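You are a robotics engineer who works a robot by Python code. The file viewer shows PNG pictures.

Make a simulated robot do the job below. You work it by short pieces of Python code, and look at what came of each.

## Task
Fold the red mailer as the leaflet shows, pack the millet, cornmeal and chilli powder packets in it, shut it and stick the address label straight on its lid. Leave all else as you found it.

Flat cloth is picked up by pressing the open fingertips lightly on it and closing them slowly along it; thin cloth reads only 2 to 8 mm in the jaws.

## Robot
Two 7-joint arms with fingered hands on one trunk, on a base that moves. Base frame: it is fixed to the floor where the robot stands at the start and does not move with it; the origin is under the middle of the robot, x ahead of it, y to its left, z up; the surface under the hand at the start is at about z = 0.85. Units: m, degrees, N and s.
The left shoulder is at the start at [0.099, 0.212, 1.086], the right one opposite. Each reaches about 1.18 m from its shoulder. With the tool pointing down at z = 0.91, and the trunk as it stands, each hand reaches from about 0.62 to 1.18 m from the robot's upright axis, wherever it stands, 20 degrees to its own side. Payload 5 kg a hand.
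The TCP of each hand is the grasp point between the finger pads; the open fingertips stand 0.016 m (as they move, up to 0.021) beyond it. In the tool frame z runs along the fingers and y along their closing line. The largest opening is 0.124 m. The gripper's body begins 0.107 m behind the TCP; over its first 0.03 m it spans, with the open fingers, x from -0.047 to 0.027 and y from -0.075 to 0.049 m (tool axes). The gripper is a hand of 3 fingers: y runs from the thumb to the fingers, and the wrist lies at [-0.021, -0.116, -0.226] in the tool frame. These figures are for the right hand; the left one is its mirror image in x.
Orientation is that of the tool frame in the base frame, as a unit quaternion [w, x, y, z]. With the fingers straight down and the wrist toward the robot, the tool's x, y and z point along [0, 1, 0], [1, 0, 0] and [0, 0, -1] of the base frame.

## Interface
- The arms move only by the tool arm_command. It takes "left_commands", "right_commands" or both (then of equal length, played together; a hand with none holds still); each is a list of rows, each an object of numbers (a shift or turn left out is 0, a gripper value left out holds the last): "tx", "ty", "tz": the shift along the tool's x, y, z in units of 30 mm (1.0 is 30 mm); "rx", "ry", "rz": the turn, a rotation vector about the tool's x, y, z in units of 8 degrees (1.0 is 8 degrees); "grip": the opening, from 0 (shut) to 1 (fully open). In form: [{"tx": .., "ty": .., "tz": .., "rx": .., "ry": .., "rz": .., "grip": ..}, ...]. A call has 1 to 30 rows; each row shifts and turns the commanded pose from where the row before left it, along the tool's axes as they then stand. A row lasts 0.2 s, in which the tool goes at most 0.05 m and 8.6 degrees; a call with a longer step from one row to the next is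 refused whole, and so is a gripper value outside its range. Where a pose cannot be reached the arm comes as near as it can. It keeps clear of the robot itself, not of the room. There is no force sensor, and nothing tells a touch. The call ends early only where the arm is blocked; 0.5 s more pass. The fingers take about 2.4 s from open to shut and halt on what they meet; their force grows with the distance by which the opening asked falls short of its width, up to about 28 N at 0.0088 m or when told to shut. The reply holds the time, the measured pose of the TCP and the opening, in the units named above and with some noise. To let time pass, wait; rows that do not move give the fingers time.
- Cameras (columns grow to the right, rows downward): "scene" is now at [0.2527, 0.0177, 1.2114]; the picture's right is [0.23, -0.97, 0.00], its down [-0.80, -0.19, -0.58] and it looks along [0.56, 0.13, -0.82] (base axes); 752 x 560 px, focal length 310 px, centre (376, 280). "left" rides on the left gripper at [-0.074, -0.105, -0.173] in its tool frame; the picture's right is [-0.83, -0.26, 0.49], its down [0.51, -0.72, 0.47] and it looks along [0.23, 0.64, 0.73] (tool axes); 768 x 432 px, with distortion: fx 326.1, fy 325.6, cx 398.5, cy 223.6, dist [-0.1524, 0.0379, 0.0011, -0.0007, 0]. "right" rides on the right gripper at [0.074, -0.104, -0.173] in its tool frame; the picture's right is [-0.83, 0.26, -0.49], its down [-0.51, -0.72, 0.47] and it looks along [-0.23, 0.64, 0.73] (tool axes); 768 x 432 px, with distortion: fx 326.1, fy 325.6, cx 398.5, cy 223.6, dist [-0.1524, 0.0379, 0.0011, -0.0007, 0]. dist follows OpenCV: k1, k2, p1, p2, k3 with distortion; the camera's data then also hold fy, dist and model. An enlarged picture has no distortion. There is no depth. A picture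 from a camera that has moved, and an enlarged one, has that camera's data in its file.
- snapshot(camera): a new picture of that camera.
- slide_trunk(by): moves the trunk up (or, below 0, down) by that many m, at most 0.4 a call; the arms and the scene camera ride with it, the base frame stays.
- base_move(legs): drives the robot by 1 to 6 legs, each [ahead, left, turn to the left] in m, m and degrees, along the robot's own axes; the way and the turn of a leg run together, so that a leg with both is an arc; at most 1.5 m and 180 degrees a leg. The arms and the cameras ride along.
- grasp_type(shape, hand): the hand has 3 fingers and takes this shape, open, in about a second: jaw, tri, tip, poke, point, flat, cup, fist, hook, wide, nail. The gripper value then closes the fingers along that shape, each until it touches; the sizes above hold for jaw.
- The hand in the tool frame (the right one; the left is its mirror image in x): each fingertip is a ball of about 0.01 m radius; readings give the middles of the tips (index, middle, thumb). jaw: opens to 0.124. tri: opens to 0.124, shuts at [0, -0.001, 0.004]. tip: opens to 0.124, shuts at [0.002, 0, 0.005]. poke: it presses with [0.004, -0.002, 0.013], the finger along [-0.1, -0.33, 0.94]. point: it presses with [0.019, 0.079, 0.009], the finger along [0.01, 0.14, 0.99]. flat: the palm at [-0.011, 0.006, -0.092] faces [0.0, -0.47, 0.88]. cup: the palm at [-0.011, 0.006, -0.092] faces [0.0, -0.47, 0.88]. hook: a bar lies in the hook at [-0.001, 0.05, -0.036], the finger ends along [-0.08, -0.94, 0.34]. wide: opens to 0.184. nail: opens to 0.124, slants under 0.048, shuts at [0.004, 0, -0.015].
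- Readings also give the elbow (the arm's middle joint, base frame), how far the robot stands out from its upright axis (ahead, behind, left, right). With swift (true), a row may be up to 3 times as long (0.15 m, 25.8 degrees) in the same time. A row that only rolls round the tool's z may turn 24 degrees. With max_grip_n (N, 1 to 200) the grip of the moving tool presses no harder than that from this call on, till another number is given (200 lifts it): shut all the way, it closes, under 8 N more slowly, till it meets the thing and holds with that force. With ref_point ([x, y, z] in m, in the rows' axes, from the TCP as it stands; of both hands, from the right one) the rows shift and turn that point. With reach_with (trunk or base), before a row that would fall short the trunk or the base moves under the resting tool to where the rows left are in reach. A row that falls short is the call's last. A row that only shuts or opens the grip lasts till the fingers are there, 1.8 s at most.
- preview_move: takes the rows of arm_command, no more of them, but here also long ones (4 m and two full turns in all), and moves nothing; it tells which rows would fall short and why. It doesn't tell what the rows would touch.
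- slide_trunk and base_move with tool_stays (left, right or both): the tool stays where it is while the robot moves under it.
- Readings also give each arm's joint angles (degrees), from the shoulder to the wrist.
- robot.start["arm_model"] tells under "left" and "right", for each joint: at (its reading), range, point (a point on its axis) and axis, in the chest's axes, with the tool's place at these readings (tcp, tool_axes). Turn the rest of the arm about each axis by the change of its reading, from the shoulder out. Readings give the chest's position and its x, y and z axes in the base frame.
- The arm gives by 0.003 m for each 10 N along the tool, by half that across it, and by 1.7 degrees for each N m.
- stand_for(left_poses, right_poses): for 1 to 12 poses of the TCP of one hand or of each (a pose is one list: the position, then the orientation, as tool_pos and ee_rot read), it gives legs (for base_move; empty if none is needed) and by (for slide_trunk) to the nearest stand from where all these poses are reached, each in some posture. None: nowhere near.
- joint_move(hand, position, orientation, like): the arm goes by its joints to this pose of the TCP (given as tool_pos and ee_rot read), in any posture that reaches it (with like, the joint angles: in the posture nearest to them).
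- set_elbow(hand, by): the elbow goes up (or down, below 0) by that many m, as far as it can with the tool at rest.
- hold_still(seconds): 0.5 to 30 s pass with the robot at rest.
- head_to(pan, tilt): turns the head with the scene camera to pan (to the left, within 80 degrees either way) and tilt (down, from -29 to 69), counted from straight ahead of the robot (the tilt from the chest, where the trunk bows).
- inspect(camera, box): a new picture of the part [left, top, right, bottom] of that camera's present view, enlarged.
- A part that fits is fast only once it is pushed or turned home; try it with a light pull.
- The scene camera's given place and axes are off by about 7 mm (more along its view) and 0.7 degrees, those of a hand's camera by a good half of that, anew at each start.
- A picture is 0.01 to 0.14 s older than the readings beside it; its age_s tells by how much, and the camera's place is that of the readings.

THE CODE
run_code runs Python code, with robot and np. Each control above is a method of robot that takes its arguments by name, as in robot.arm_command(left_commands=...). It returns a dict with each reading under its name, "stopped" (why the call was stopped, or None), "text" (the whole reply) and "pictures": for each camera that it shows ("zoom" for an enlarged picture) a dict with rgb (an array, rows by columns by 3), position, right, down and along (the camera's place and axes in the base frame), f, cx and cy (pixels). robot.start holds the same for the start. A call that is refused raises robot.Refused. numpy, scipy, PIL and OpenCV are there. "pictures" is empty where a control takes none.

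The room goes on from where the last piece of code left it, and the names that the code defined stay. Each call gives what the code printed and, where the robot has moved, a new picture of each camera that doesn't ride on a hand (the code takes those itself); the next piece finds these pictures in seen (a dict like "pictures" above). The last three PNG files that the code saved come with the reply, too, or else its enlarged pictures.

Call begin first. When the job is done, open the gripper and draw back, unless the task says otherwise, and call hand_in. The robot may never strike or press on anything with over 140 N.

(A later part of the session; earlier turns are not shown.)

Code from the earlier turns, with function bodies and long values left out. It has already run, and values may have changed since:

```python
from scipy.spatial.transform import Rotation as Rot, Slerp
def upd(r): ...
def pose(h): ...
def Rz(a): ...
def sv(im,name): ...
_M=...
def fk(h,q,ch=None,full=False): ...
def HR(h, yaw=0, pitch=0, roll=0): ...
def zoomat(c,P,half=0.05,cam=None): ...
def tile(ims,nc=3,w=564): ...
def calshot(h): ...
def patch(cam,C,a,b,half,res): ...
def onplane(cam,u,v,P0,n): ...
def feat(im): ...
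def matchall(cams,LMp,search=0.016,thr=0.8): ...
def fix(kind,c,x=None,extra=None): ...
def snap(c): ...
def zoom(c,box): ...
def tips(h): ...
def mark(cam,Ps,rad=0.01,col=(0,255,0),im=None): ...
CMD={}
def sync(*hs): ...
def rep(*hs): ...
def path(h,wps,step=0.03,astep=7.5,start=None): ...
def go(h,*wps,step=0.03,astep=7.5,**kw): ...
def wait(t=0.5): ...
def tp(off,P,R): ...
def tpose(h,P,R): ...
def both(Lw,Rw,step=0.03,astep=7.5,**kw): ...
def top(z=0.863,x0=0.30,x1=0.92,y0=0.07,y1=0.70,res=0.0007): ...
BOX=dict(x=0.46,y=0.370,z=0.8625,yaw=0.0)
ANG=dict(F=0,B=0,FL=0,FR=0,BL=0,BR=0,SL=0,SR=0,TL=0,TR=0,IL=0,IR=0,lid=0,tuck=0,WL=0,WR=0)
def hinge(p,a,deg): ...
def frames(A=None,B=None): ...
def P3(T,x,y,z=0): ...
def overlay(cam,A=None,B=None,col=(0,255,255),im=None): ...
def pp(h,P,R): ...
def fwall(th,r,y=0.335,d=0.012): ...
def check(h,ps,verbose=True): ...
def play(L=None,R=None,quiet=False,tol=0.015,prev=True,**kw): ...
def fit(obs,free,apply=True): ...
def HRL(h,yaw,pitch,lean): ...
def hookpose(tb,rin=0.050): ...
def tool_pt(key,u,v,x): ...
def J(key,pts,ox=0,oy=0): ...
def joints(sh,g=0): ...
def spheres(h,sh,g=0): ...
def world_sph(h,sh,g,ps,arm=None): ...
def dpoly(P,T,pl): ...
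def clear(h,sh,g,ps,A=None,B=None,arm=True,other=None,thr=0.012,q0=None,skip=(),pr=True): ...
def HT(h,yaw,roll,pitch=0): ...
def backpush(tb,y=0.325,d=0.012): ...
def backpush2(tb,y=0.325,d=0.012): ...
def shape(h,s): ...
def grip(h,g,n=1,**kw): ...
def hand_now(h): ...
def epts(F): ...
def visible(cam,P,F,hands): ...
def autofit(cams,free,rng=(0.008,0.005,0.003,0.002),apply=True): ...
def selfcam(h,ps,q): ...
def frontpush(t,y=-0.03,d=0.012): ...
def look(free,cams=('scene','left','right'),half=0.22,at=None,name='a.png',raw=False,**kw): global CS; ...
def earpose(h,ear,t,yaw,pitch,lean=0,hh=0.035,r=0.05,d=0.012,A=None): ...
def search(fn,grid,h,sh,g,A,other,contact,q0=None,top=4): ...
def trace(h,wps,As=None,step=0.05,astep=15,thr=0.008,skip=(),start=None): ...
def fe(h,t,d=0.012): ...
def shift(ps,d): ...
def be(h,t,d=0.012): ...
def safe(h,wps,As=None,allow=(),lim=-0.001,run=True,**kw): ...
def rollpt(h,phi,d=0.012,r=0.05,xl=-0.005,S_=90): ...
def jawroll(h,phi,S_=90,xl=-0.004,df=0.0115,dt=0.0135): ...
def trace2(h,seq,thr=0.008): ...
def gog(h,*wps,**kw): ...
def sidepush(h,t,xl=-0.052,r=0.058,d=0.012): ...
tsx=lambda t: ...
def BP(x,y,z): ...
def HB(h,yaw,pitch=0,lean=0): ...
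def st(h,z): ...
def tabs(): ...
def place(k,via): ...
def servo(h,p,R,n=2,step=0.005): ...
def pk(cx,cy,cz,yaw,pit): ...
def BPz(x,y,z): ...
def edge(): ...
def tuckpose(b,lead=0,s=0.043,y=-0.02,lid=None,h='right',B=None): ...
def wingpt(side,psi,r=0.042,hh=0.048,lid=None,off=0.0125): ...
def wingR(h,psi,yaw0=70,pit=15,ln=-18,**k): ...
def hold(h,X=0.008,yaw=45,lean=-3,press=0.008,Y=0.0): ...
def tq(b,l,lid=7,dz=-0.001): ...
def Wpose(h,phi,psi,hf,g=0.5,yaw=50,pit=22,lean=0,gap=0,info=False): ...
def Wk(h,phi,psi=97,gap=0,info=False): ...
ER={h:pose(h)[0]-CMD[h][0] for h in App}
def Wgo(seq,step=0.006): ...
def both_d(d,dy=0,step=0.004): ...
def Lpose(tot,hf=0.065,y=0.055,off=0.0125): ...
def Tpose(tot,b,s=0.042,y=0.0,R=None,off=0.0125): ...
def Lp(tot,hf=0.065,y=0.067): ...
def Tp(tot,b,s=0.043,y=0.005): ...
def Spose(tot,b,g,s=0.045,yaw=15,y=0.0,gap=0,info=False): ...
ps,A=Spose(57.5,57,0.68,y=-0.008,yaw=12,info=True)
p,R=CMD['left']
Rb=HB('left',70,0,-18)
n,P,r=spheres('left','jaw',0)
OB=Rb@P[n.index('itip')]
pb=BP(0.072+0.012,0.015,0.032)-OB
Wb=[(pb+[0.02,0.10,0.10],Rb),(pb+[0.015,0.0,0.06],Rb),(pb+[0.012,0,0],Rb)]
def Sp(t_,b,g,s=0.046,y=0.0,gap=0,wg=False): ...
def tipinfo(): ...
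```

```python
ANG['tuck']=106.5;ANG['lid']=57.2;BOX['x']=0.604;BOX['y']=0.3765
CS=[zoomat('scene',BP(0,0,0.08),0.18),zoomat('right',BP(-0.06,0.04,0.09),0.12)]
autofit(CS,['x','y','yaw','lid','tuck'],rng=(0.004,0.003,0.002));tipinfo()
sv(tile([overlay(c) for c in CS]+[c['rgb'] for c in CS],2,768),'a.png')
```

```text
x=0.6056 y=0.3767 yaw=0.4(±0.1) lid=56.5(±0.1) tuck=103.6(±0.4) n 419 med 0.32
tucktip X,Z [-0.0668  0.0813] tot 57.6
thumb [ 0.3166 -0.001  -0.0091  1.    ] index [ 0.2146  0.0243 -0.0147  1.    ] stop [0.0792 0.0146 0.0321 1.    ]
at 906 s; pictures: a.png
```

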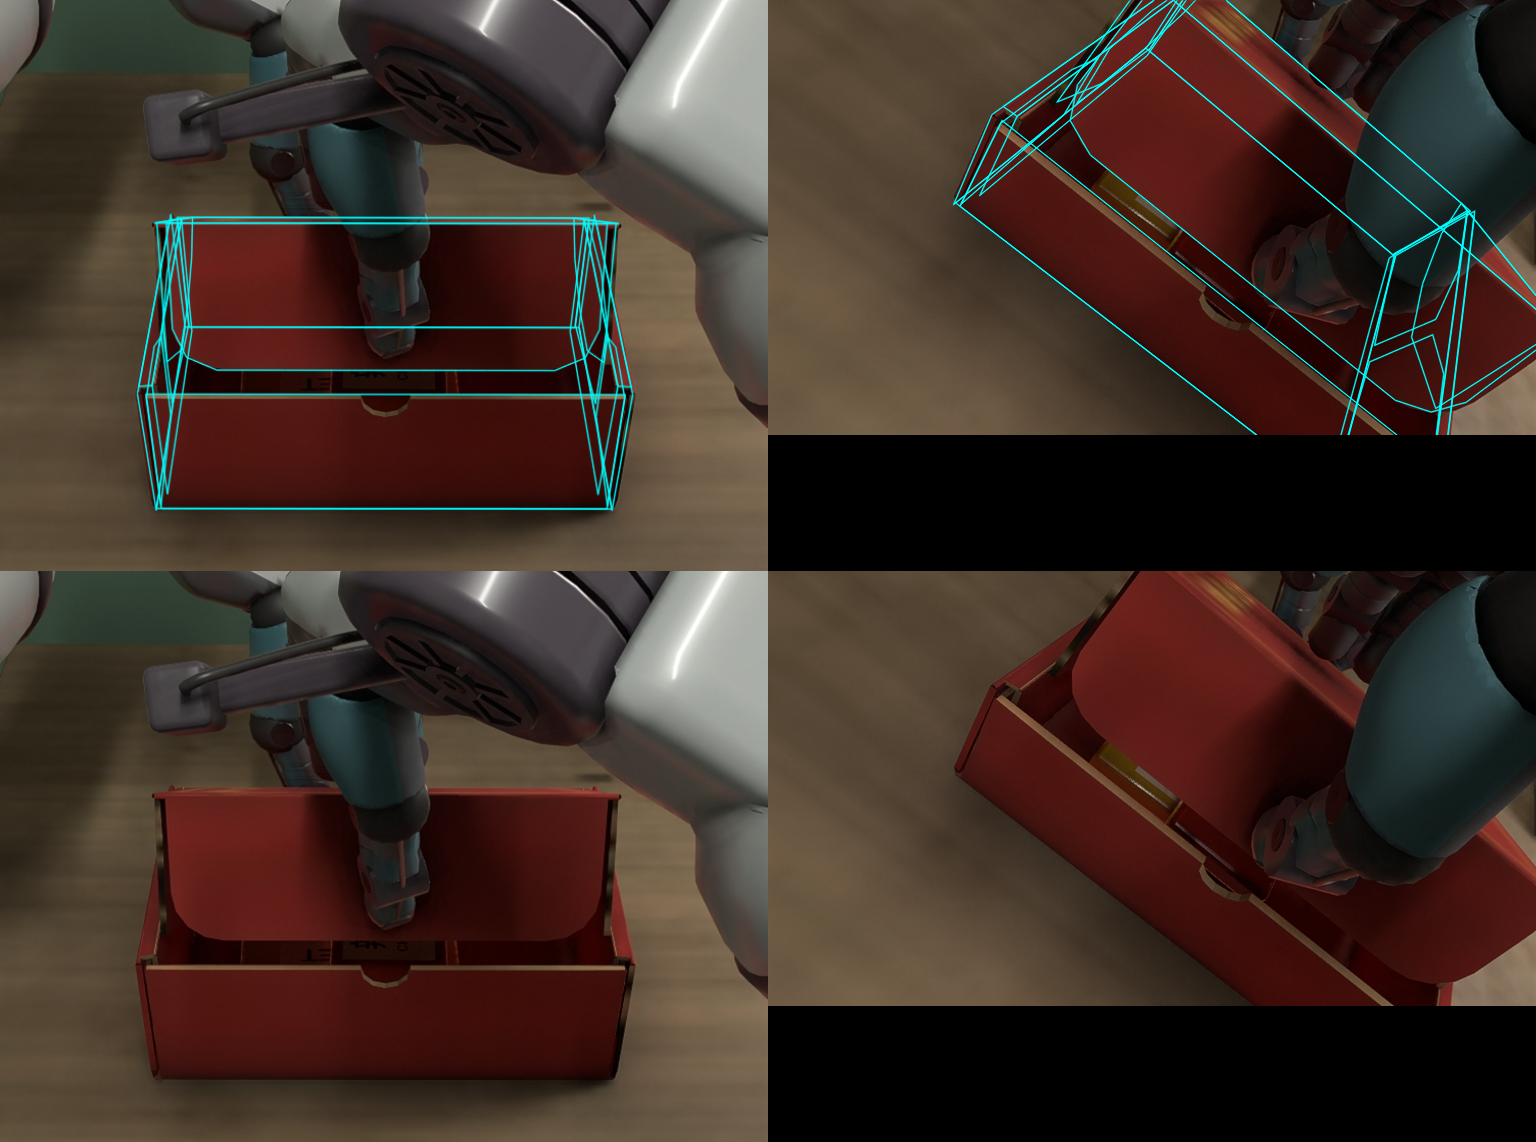

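```python
go('right',Sp(56,114,0.53),Sp(60,114,0.53,s=0.044),Sp(65,112,0.53,s=0.038),step=0.003,astep=2)
ANG['tuck']=106;ANG['lid']=65
CS=[zoomat('scene',BP(0,0,0.08),0.18),zoomat('right',BP(-0.06,0.04,0.08),0.12)]
autofit(CS,['x','y','yaw','lid','tuck'],rng=(0.006,0.004,0.003,0.002));tipinfo()
sv(tile([overlay(c) for c in CS]+[c['rgb'] for c in CS],2,768),'a.png')
```

```text
right: p[0.58   0.3866 0.9697] err_mm[0.4 0.8 1.6] ang0.3 op0.0658 marg27(j6) el[0.2718, -0.035, 0.9719]
x=0.6064 y=0.3773 yaw=0.3(±0.1) lid=61.8(±0.3) tuck=101.2(±0.8) n 307 med 0.28
tucktip X,Z [-0.0698  0.0697] tot 62.9
thumb [ 3.173e-01  8.000e-04 -4.000e-03  1.000e+00] index [ 0.2092  0.0267 -0.0112  1.    ] stop [0.0785 0.0142 0.0321 1.    ]
at 908 s; pictures: scene, a.png
```

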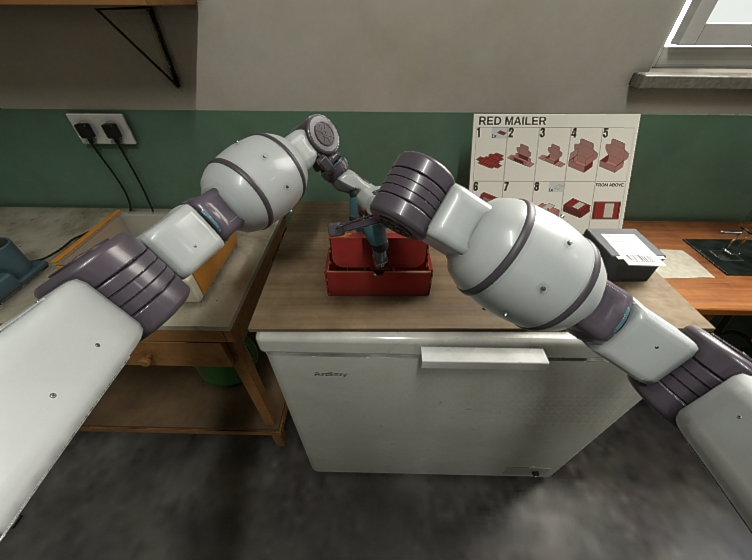

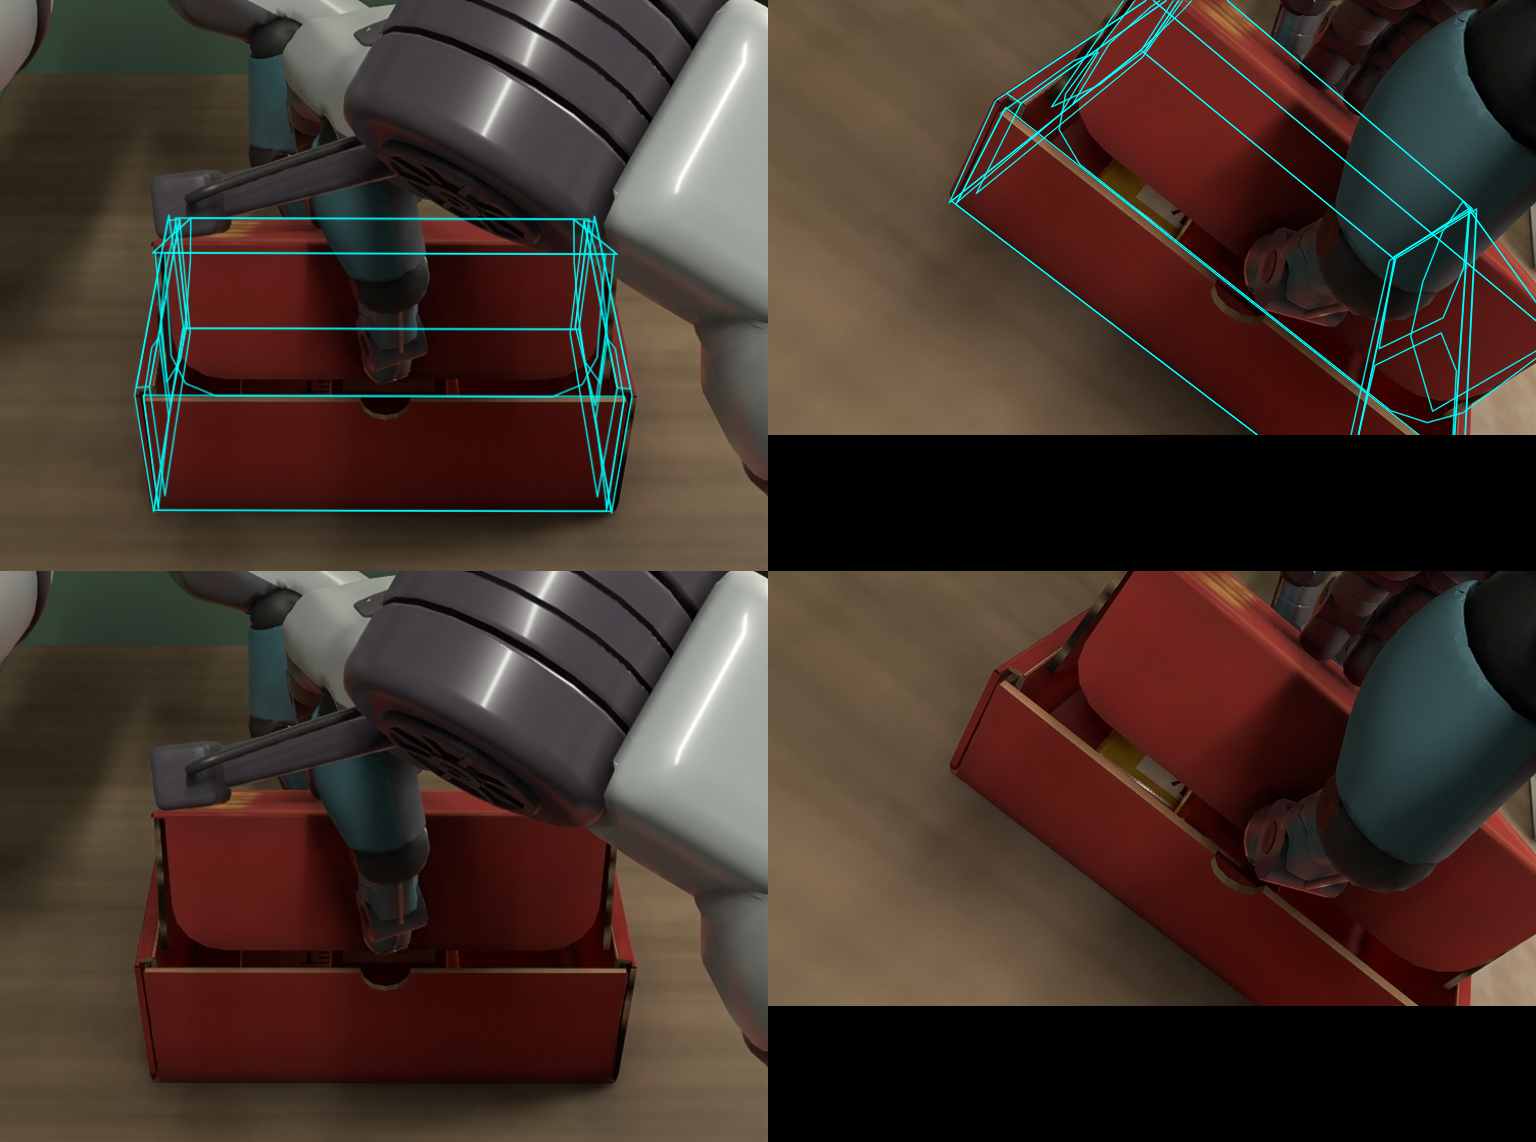

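```python
ANG['tuck']=112;ANG['lid']=60
autofit(CS,['x','y','yaw','lid','tuck'],rng=(0.003,0.002));tipinfo()
def Sq(t_,b,s,gap): return Sp(t_,b,0.53,s=s,gap=gap)
for a in((65,110,0.038,-0.003),(68,108,0.031,-0.003)): 
    ps=Sq(*a);n,P,r=world_sph('right','jaw',0.53,ps);print(np.round(np.linalg.inv(frames()['base'])@np.r_[P[n.index('ttip')],1],4))
go('right',Sq(65,110,0.038,-0.003),Sq(68,108,0.031,-0.003),step=0.003,astep=2)
ANG['tuck']=108;ANG['lid']=66.5
CS=[zoomat('scene',BP(0,0,0.08),0.18),zoomat('right',BP(-0.06,0.04,0.08),0.12)]
autofit(CS,['lid'],rng=(0.004,0.003,0.002));tipinfo()
sv(tile([overlay(c) for c in CS]+[c['rgb'] for c in CS],2,768),'a.png')
```

```text
x=0.6064 y=0.3773 yaw=0.3(±0.1) lid=59.6(±0.2) tuck=109.0(±0.5) n 337 med 0.28
tucktip X,Z [-0.0611  0.0726] tot 60.7
thumb [ 3.216e-01  7.000e-04 -9.700e-03  1.000e+00] index [ 0.2096  0.0267 -0.0086  1.    ] stop [0.0786 0.0142 0.0321 1.    ]
[-0.0677  0.      0.0913  1.    ]
[-0.0693  0.      0.0917  1.    ]
right: p[0.5791 0.3861 0.9685] err_mm[ 0.5 -0.4  3.3] ang1.0 op0.0662 marg25(j6) el[0.2776, -0.0282, 0.9757]
lid=67.6(±0.3) n 331 med 0.4
tucktip X,Z [-0.0611  0.0545] tot 68.7
thumb [ 3.007e-01 -2.000e-04 -1.260e-02  1.000e+00] index [ 0.2067  0.026  -0.0138  1.    ] stop [0.0786 0.0143 0.0321 1.    ]
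at 909 s; pictures: scene, a.png
```

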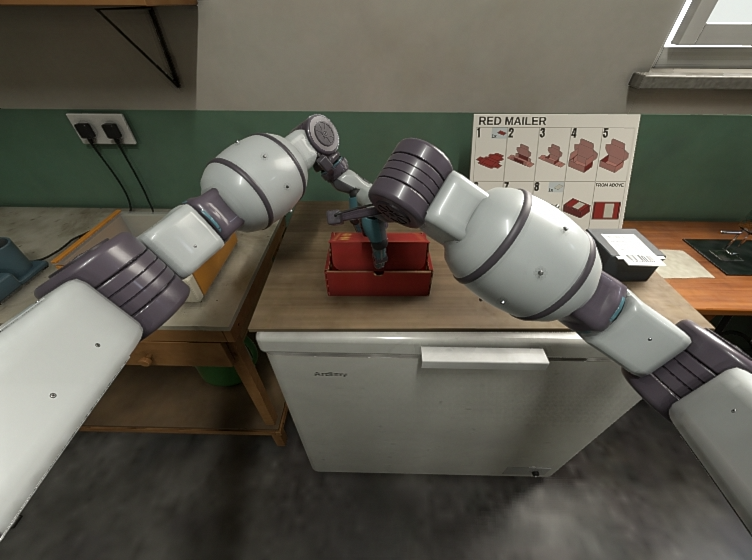

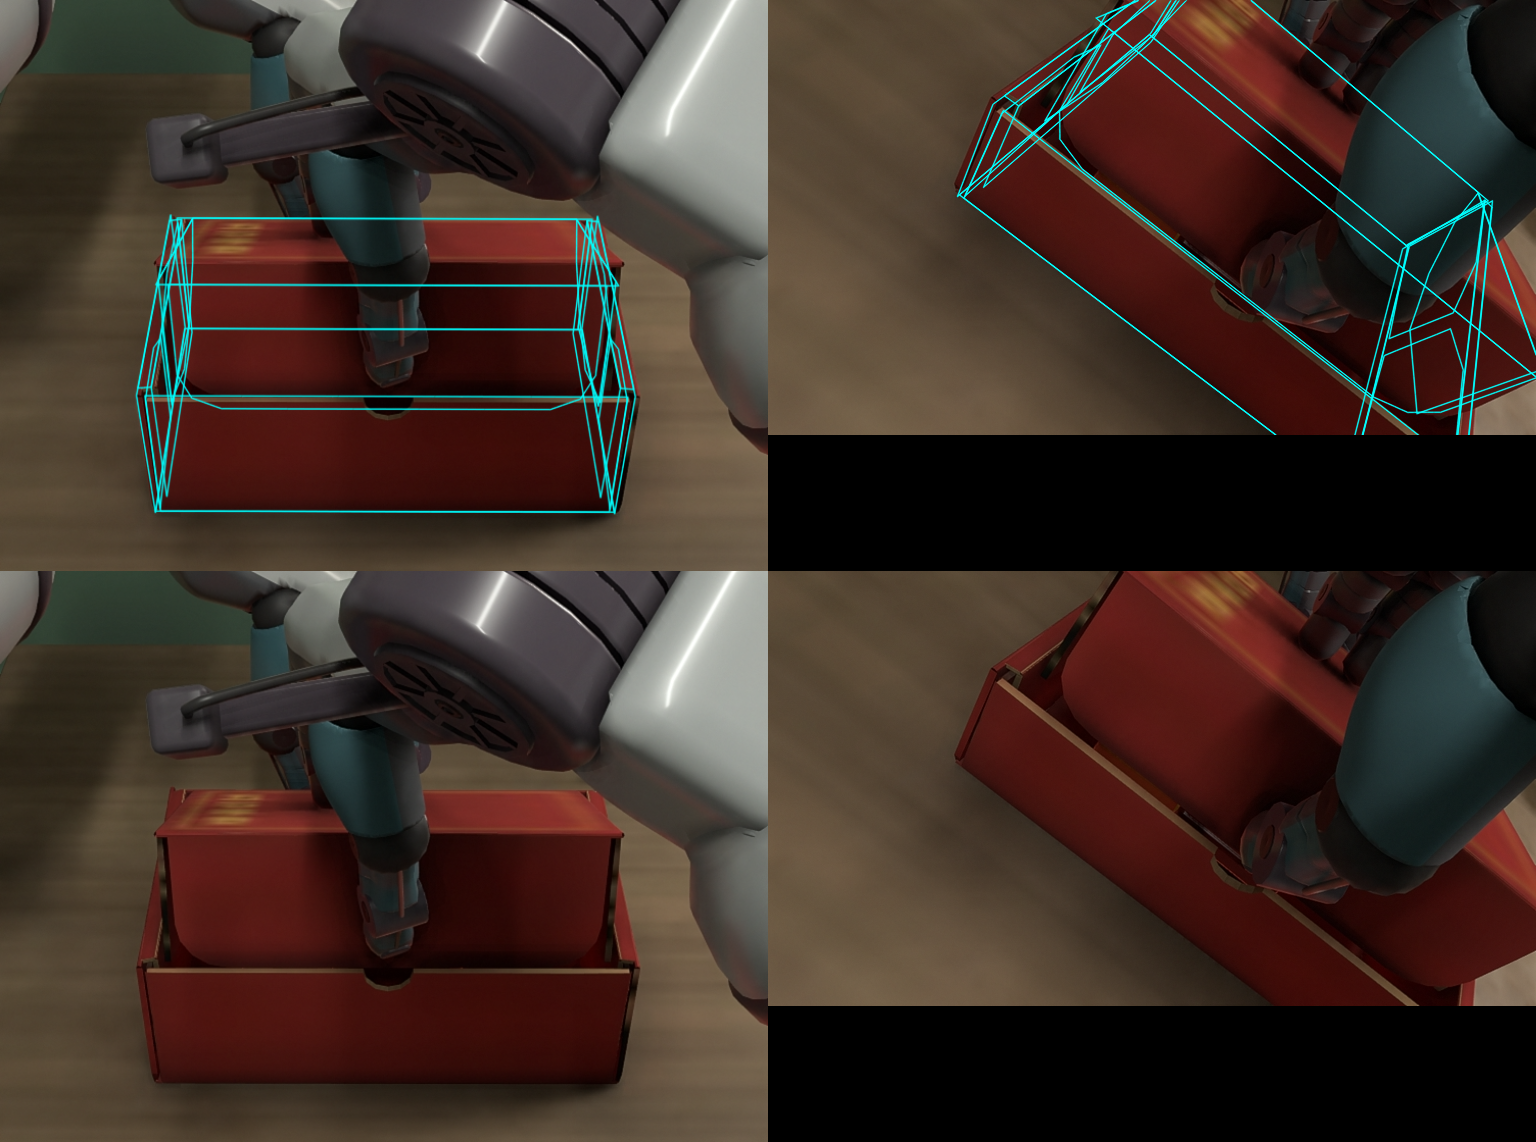

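```python
ANG['lid']=63.3;ANG['tuck']=107
def Ipose(tot,hf,g,lean,y=0.022,off=0.0095,yaw=12):
    A={'lid':tot-(ANG['B']-90)};R=HB('right',yaw,0,lean);n,P,r=spheres('right','jaw',g)
    return (P3(frames(A)['lid'],0.142+hf,y,-off)-R@P[n.index('itip')],R,g)
Rn_=Rz(-BOX['yaw'])@CMD['right'][1]@HR('right',12,0).T;ln0=-np.degrees(Rot.from_matrix(Rn_).as_rotvec()[1]);print('lean',ln0)
n,P,r=world_sph('right','jaw',0.53,CMD['right']);print('cmd index in lid',np.linalg.inv(frames()['lid'])@np.r_[P[n.index('itip')],1])
Wd=[Ipose(67,0.068,0.58,ln0-3,0.025,0.008),Ipose(69,0.071,0.64,ln0-5,0.025,0.008),Ipose(72,0.074,0.72,ln0-6,0.025,0.008),Ipose(75,0.076,0.82,ln0-7,0.025,0.008),Ipose(79,0.078,0.82,ln0-7,0.025,0.008)]
Bi=np.linalg.inv(frames()['base'])
for w in Wd:
    n,P,r=world_sph('right','jaw',w[2],w[:2]);print(np.round((Bi@np.r_[P[n.index('ttip')],1])[[0,2]],4),np.round((Bi@np.r_[P[n.index('itip')],1])[[0,2]],4))
gog('right',*Wd[:3],step=0.002,astep=1.5)
sv(tile([zoomat('scene',BP(0,0,0.08),0.18)['rgb'],zoomat('right',BP(-0.06,0.04,0.08),0.14)['rgb']],2,768),'a.png')
```

```text
lean 9.967086006858217
cmd index in lid [ 0.20826139  0.02649381 -0.00468582  1.        ]
[-0.0777  0.0963] [0.0091 0.1059]
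[-0.0891  0.0978] [0.0052 0.1049]
[-0.1034  0.0964] [0.0007 0.1025]
[-0.119   0.0946] [-0.0027  0.0994]
[-0.1227  0.09  ] [-0.0064  0.0947]
right: p[0.5592 0.3827 0.9675] err_mm[2.6 0.4 1.8] ang0.7 op0.0895 marg21(j6) el[0.2824, -0.0296, 0.9847]
at 912 s; pictures: scene, a.png
```

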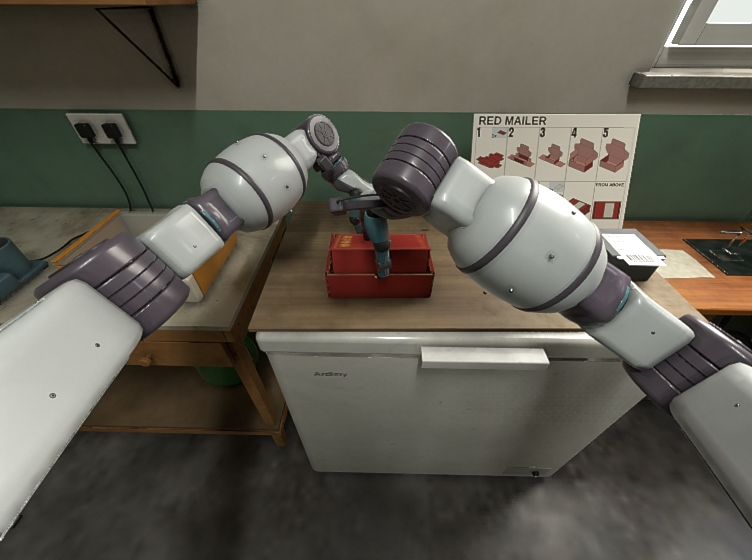

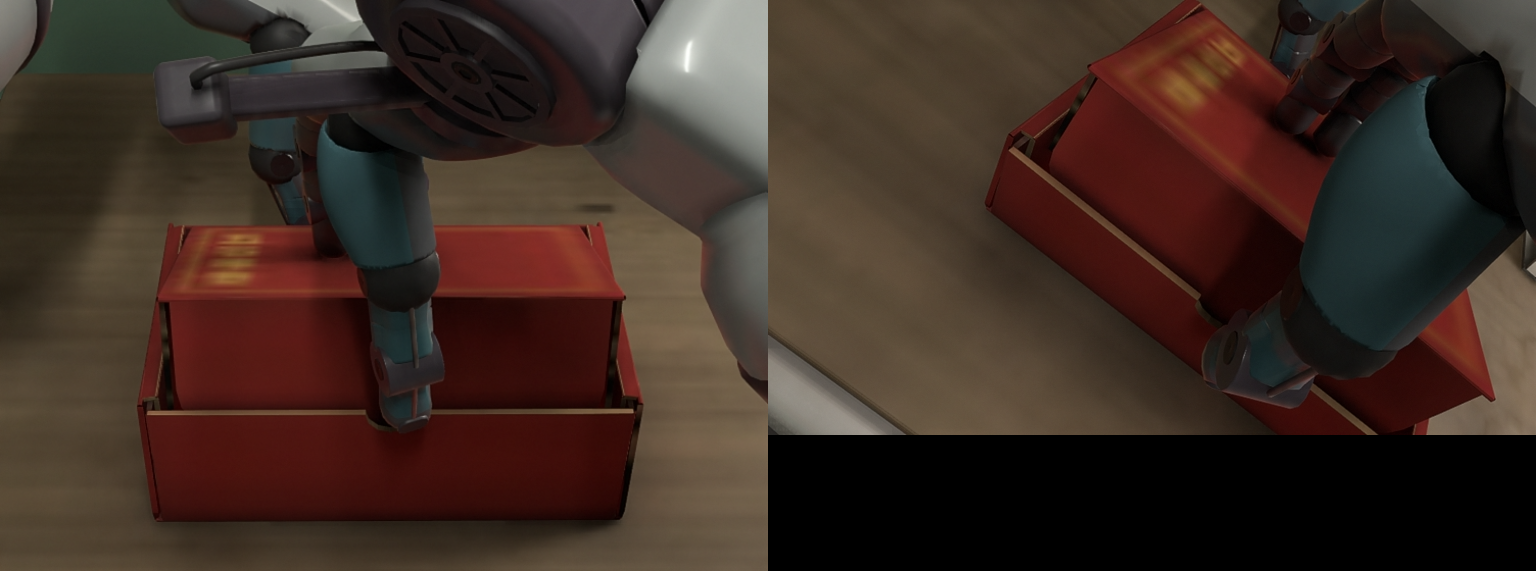

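```python
ANG['lid']=68.5;ANG['tuck']=100;BOX['x']-=0.005
CS=[zoomat('scene',BP(0,0,0.08),0.18),snap('right'),snap('left')]
autofit(CS,['x','y','yaw','lid','B','F'],rng=(0.005,0.003,0.002));tipinfo()
Wd=[Ipose(76,0.078,0.82,5,0.025,0.008),Ipose(80,0.082,0.82,5,0.025,0.008),Ipose(85,0.085,0.82,5,0.025,0.008)]
gog('right',*Wd,step=0.002,astep=1.5)
sv(tile([zoomat('scene',BP(0,0,0.08),0.18)['rgb'],zoomat('right',BP(-0.06,0.04,0.08),0.14)['rgb'],snap('left')['rgb']],2,768),'a.png')
```

```text
x=0.6001 y=0.3767 yaw=0.7(±0.1) lid=67.5(±0.2) B=91.1(±0.2) F=88.1(±0.2) n 641 med 0.36
tucktip X,Z [-0.0702  0.0563] tot 68.6
thumb [ 0.306  -0.0049 -0.0347  1.    ] index [ 0.2063  0.0257 -0.0095  1.    ] stop [0.0847 0.0142 0.0319 1.    ]
right: p[0.529  0.3805 0.9477] err_mm[ 0.9  0.8 -1.3] ang0.5 op0.1007 marg20(j6) el[0.2649, -0.0419, 0.9646]
at 916 s; pictures: scene, a.png
```

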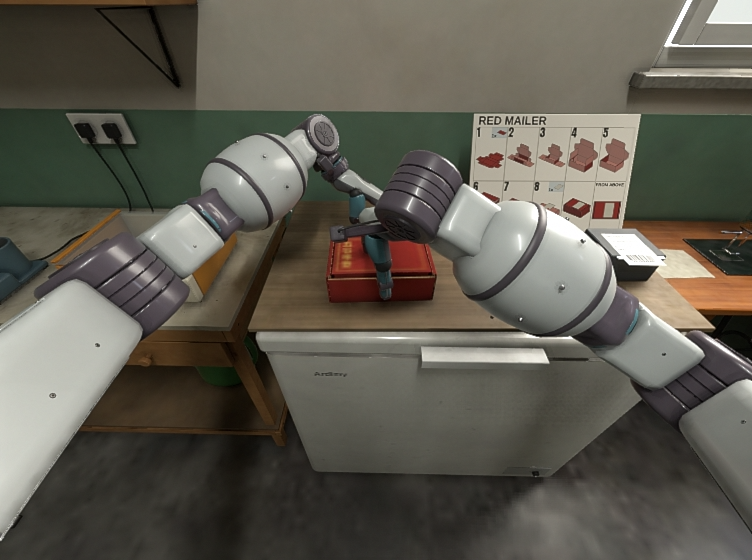

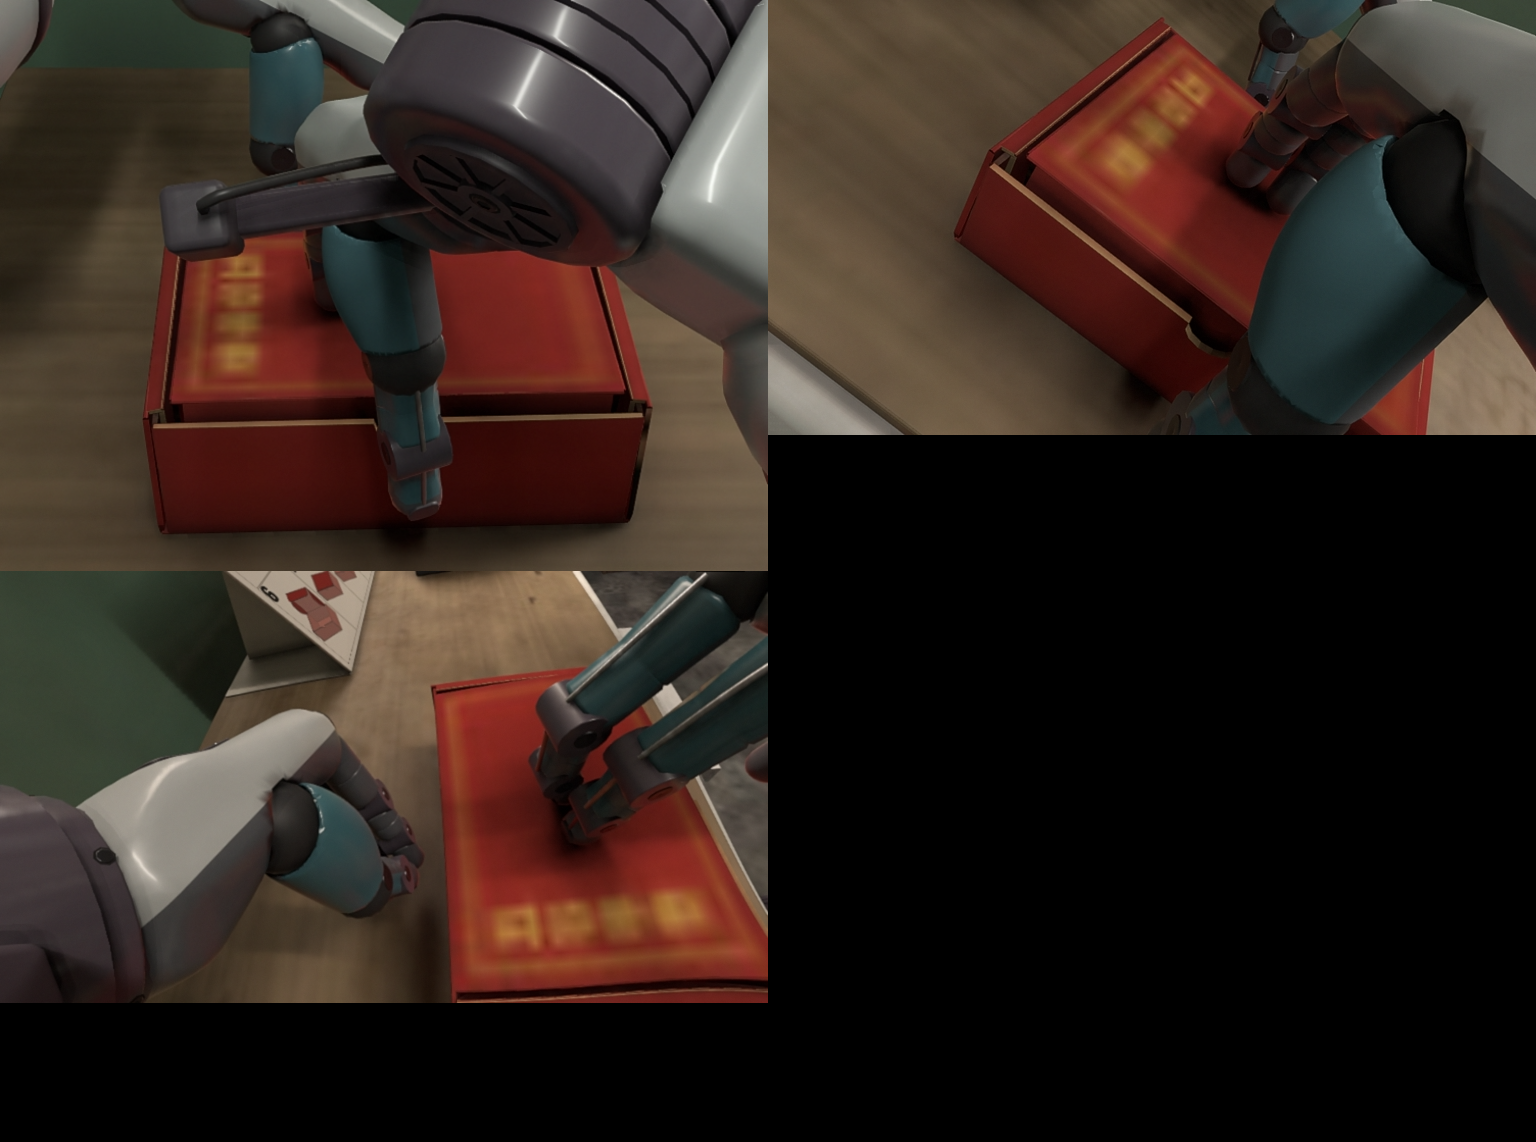

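```python
ANG['lid']=84;ANG['tuck']=88;BOX['x']-=0.009;BOX['yaw']=1.5
CS=[zoomat('scene',BP(0,0,0.08),0.18),snap('right'),snap('left')]
autofit(CS,['x','y','yaw','lid','B','F'],rng=(0.005,0.003,0.002));tipinfo()
gog('right',Ipose(88,0.082,0.82,5,0.025,0.008),Ipose(91,0.083,0.82,5,0.025,0.008),step=0.0015,astep=1.5)
print(tips('right'))
gog('right',Ipose(93,0.083,0.82,5,0.025,0.008),step=0.0015,astep=1.5)
print(tips('right'))
wait(5)
a=[zoomat('scene',BP(0,0,0.08),0.18)['rgb'],zoomat('right',BP(-0.03,0.04,0.07),0.12)['rgb']]
go('right',(CMD['right'][0]+[0,0,0.02],CMD['right'][1]),step=0.003);wait(3)
sv(tile(a+[zoomat('scene',BP(0,0,0.08),0.18)['rgb'],zoomat('right',BP(-0.03,0.04,0.07),0.12)['rgb']],2,768),'a.png')
```

```text
x=0.5897 y=0.3751 yaw=2.4(±0.1) lid=84.0(±0.2) B=90.7(±0.2) F=87.9(±0.2) n 594 med 0.3
tucktip X,Z [-0.0737  0.0191] tot 84.7
thumb [ 0.2895 -0.0034 -0.0559  1.    ] index [ 0.2133  0.0265 -0.0075  1.    ] stop [0.0955 0.0127 0.0319 1.    ]
right: p[0.5193 0.3768 0.9429] err_mm[0.3 0.8 2.7] ang0.7 op0.1013 marg22(j6) el[0.261, -0.0486, 0.963]
[[0.5771302  0.39928978 0.94400336]
 [0.58217767 0.37580217 0.9436091 ]
 [0.46006753 0.36146833 0.93458171]]
right: p[0.5212 0.3753 0.9417] err_mm[ 2.4 -0.7  4.4] ang1.0 op0.1007 marg22(j6) el[0.26, -0.0518, 0.9624]
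[[0.5790228  0.39778958 0.94314315]
 [0.58425825 0.37477932 0.94378945]
 [0.4620153  0.35997352 0.93303916]]
right: p[0.5196 0.3749 0.9574] err_mm[ 0.8 -1.1  0.1] ang0.2 op0.1004 marg20(j6) el[0.2664, -0.0475, 0.9716]
at 928 s; pictures: scene, a.png
```

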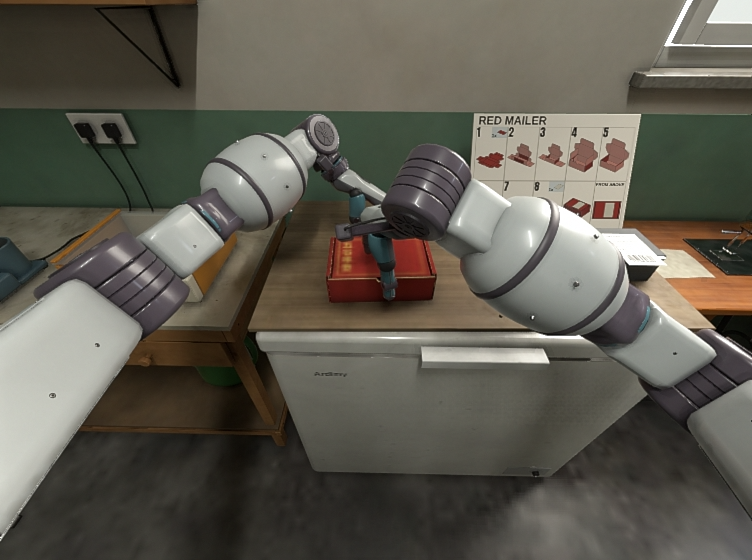

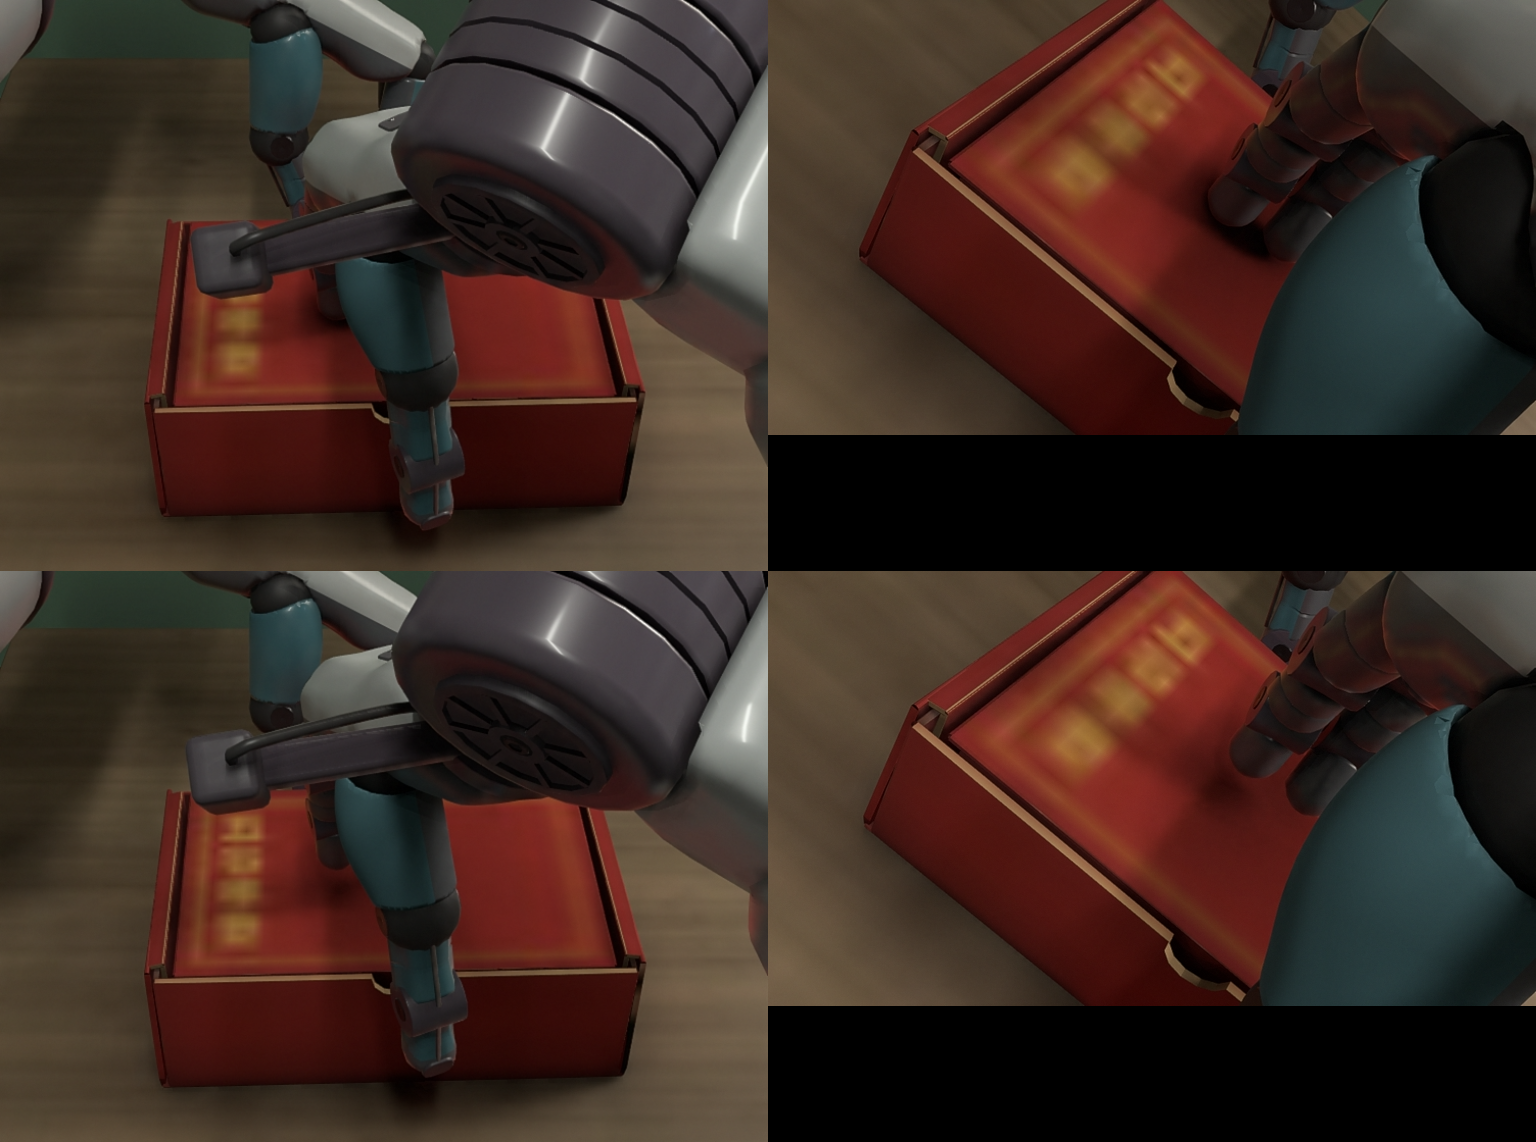

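```python
ANG.update(lid=91.5,tuck=84,B=90.5,F=88,WL=88,WR=88)
p,R=CMD['left']
safe('left',[(p+[0.015,0.0,0.10],R),((0.56,0.62,1.06),HB('left',50,5))],quiet=True)
safe('right',[(CMD['right'][0]+[0,-0.02,0.06],CMD['right'][1]),((0.50,0.12,1.08),HR('right',25,10))],quiet=True)
look(['x','y','yaw','lid','B','F'],cams=('scene','right','left'),at=BP(0.0,0,0.06),half=0.17,rng=(0.004,0.003,0.002))
z=zoomat('scene',(0.80,-0.2,0.93),0.13)
z2=zoomat('right',(0.80,-0.2,0.93),0.15)
sv(tile([z['rgb'],z2['rgb']],2,768),'b.png')
```

```text
trace left: marg32.0 ep0 cam0.002 
trace right: marg19.0 ep0 cam0.040 
x=0.5896 y=0.3742 yaw=2.5(±0.1) lid=91.4(±0.2) B=92.2(±0.1) F=87.9(±0.2) n 1108 med 0.38
at 935 s; pictures: scene, a.png, b.png
```

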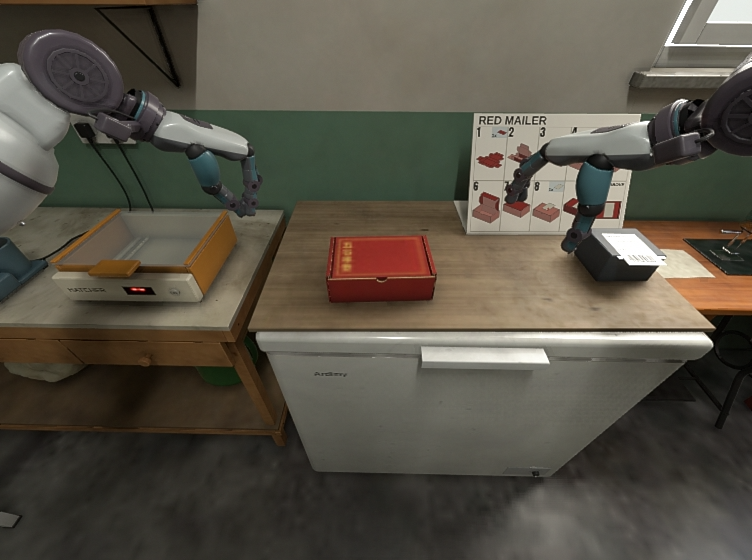

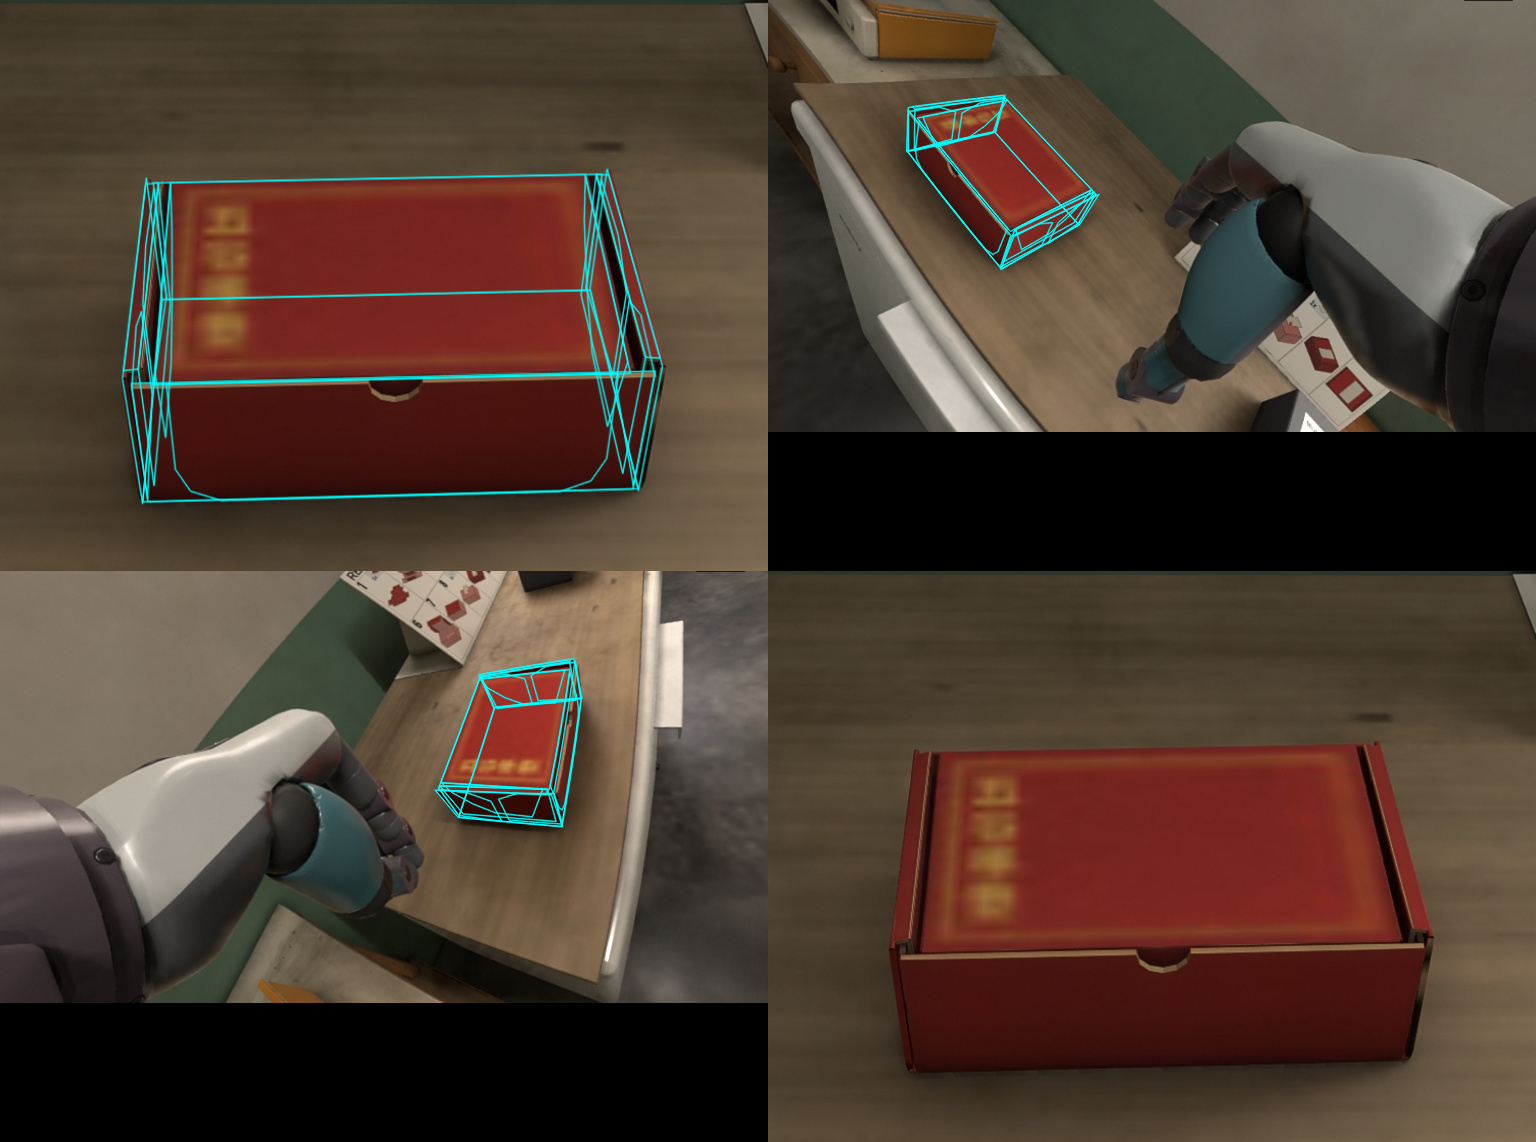

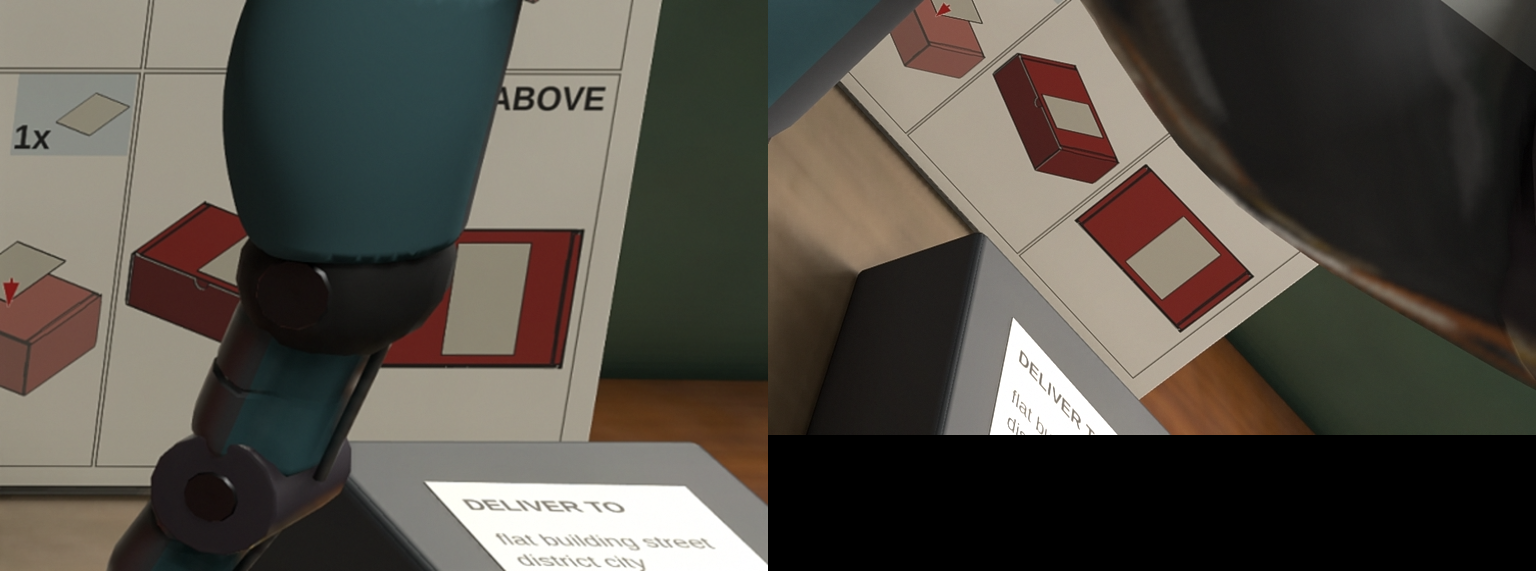

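```python
go('right',((0.42,0.0,1.10),HR('right',20,10)),quiet=True)
go('left',((0.44,0.66,1.12),HR('left',40,0)),quiet=True)
r=upd(robot.base_move(legs=[[0,-0.36,0]]));print(r['stopped']);wait(1);sync()
upd(robot.head_to(pan=-15,tilt=40));sync();rep()
s=snap('scene')
Z=[zoomat('scene',(0.61,-0.17,0.93),0.11),zoomat('right',(0.61,-0.17,0.93),0.12),zoomat('scene',(0.80,-0.2,0.93),0.11),zoomat('left',(0.61,-0.17,0.93),0.12)]
sv(tile([z['rgb'] for z in Z],2,768),'a.png')
print(_M['right']['rg'])
```

```text
None
left: p[0.441  0.3019 1.1202] err_mm[0. 0. 0.] ang0.0 op0.0001 marg24(j4) el[0.0853, 0.667, 1.1415]
right: p[ 0.421  -0.3589  1.1   ] err_mm[0. 0. 0.] ang0.0 op0.1004 marg17(j4) el[-0.0803, -0.6683, 1.2063]
[[ -66.  170.]
 [ -23.  147.]
 [-147.  147.]
 [   2.  144.]
 [-164.  164.]
 [-115.  115.]
 [-172.  172.]]
at 945 s; pictures: scene, a.png
```

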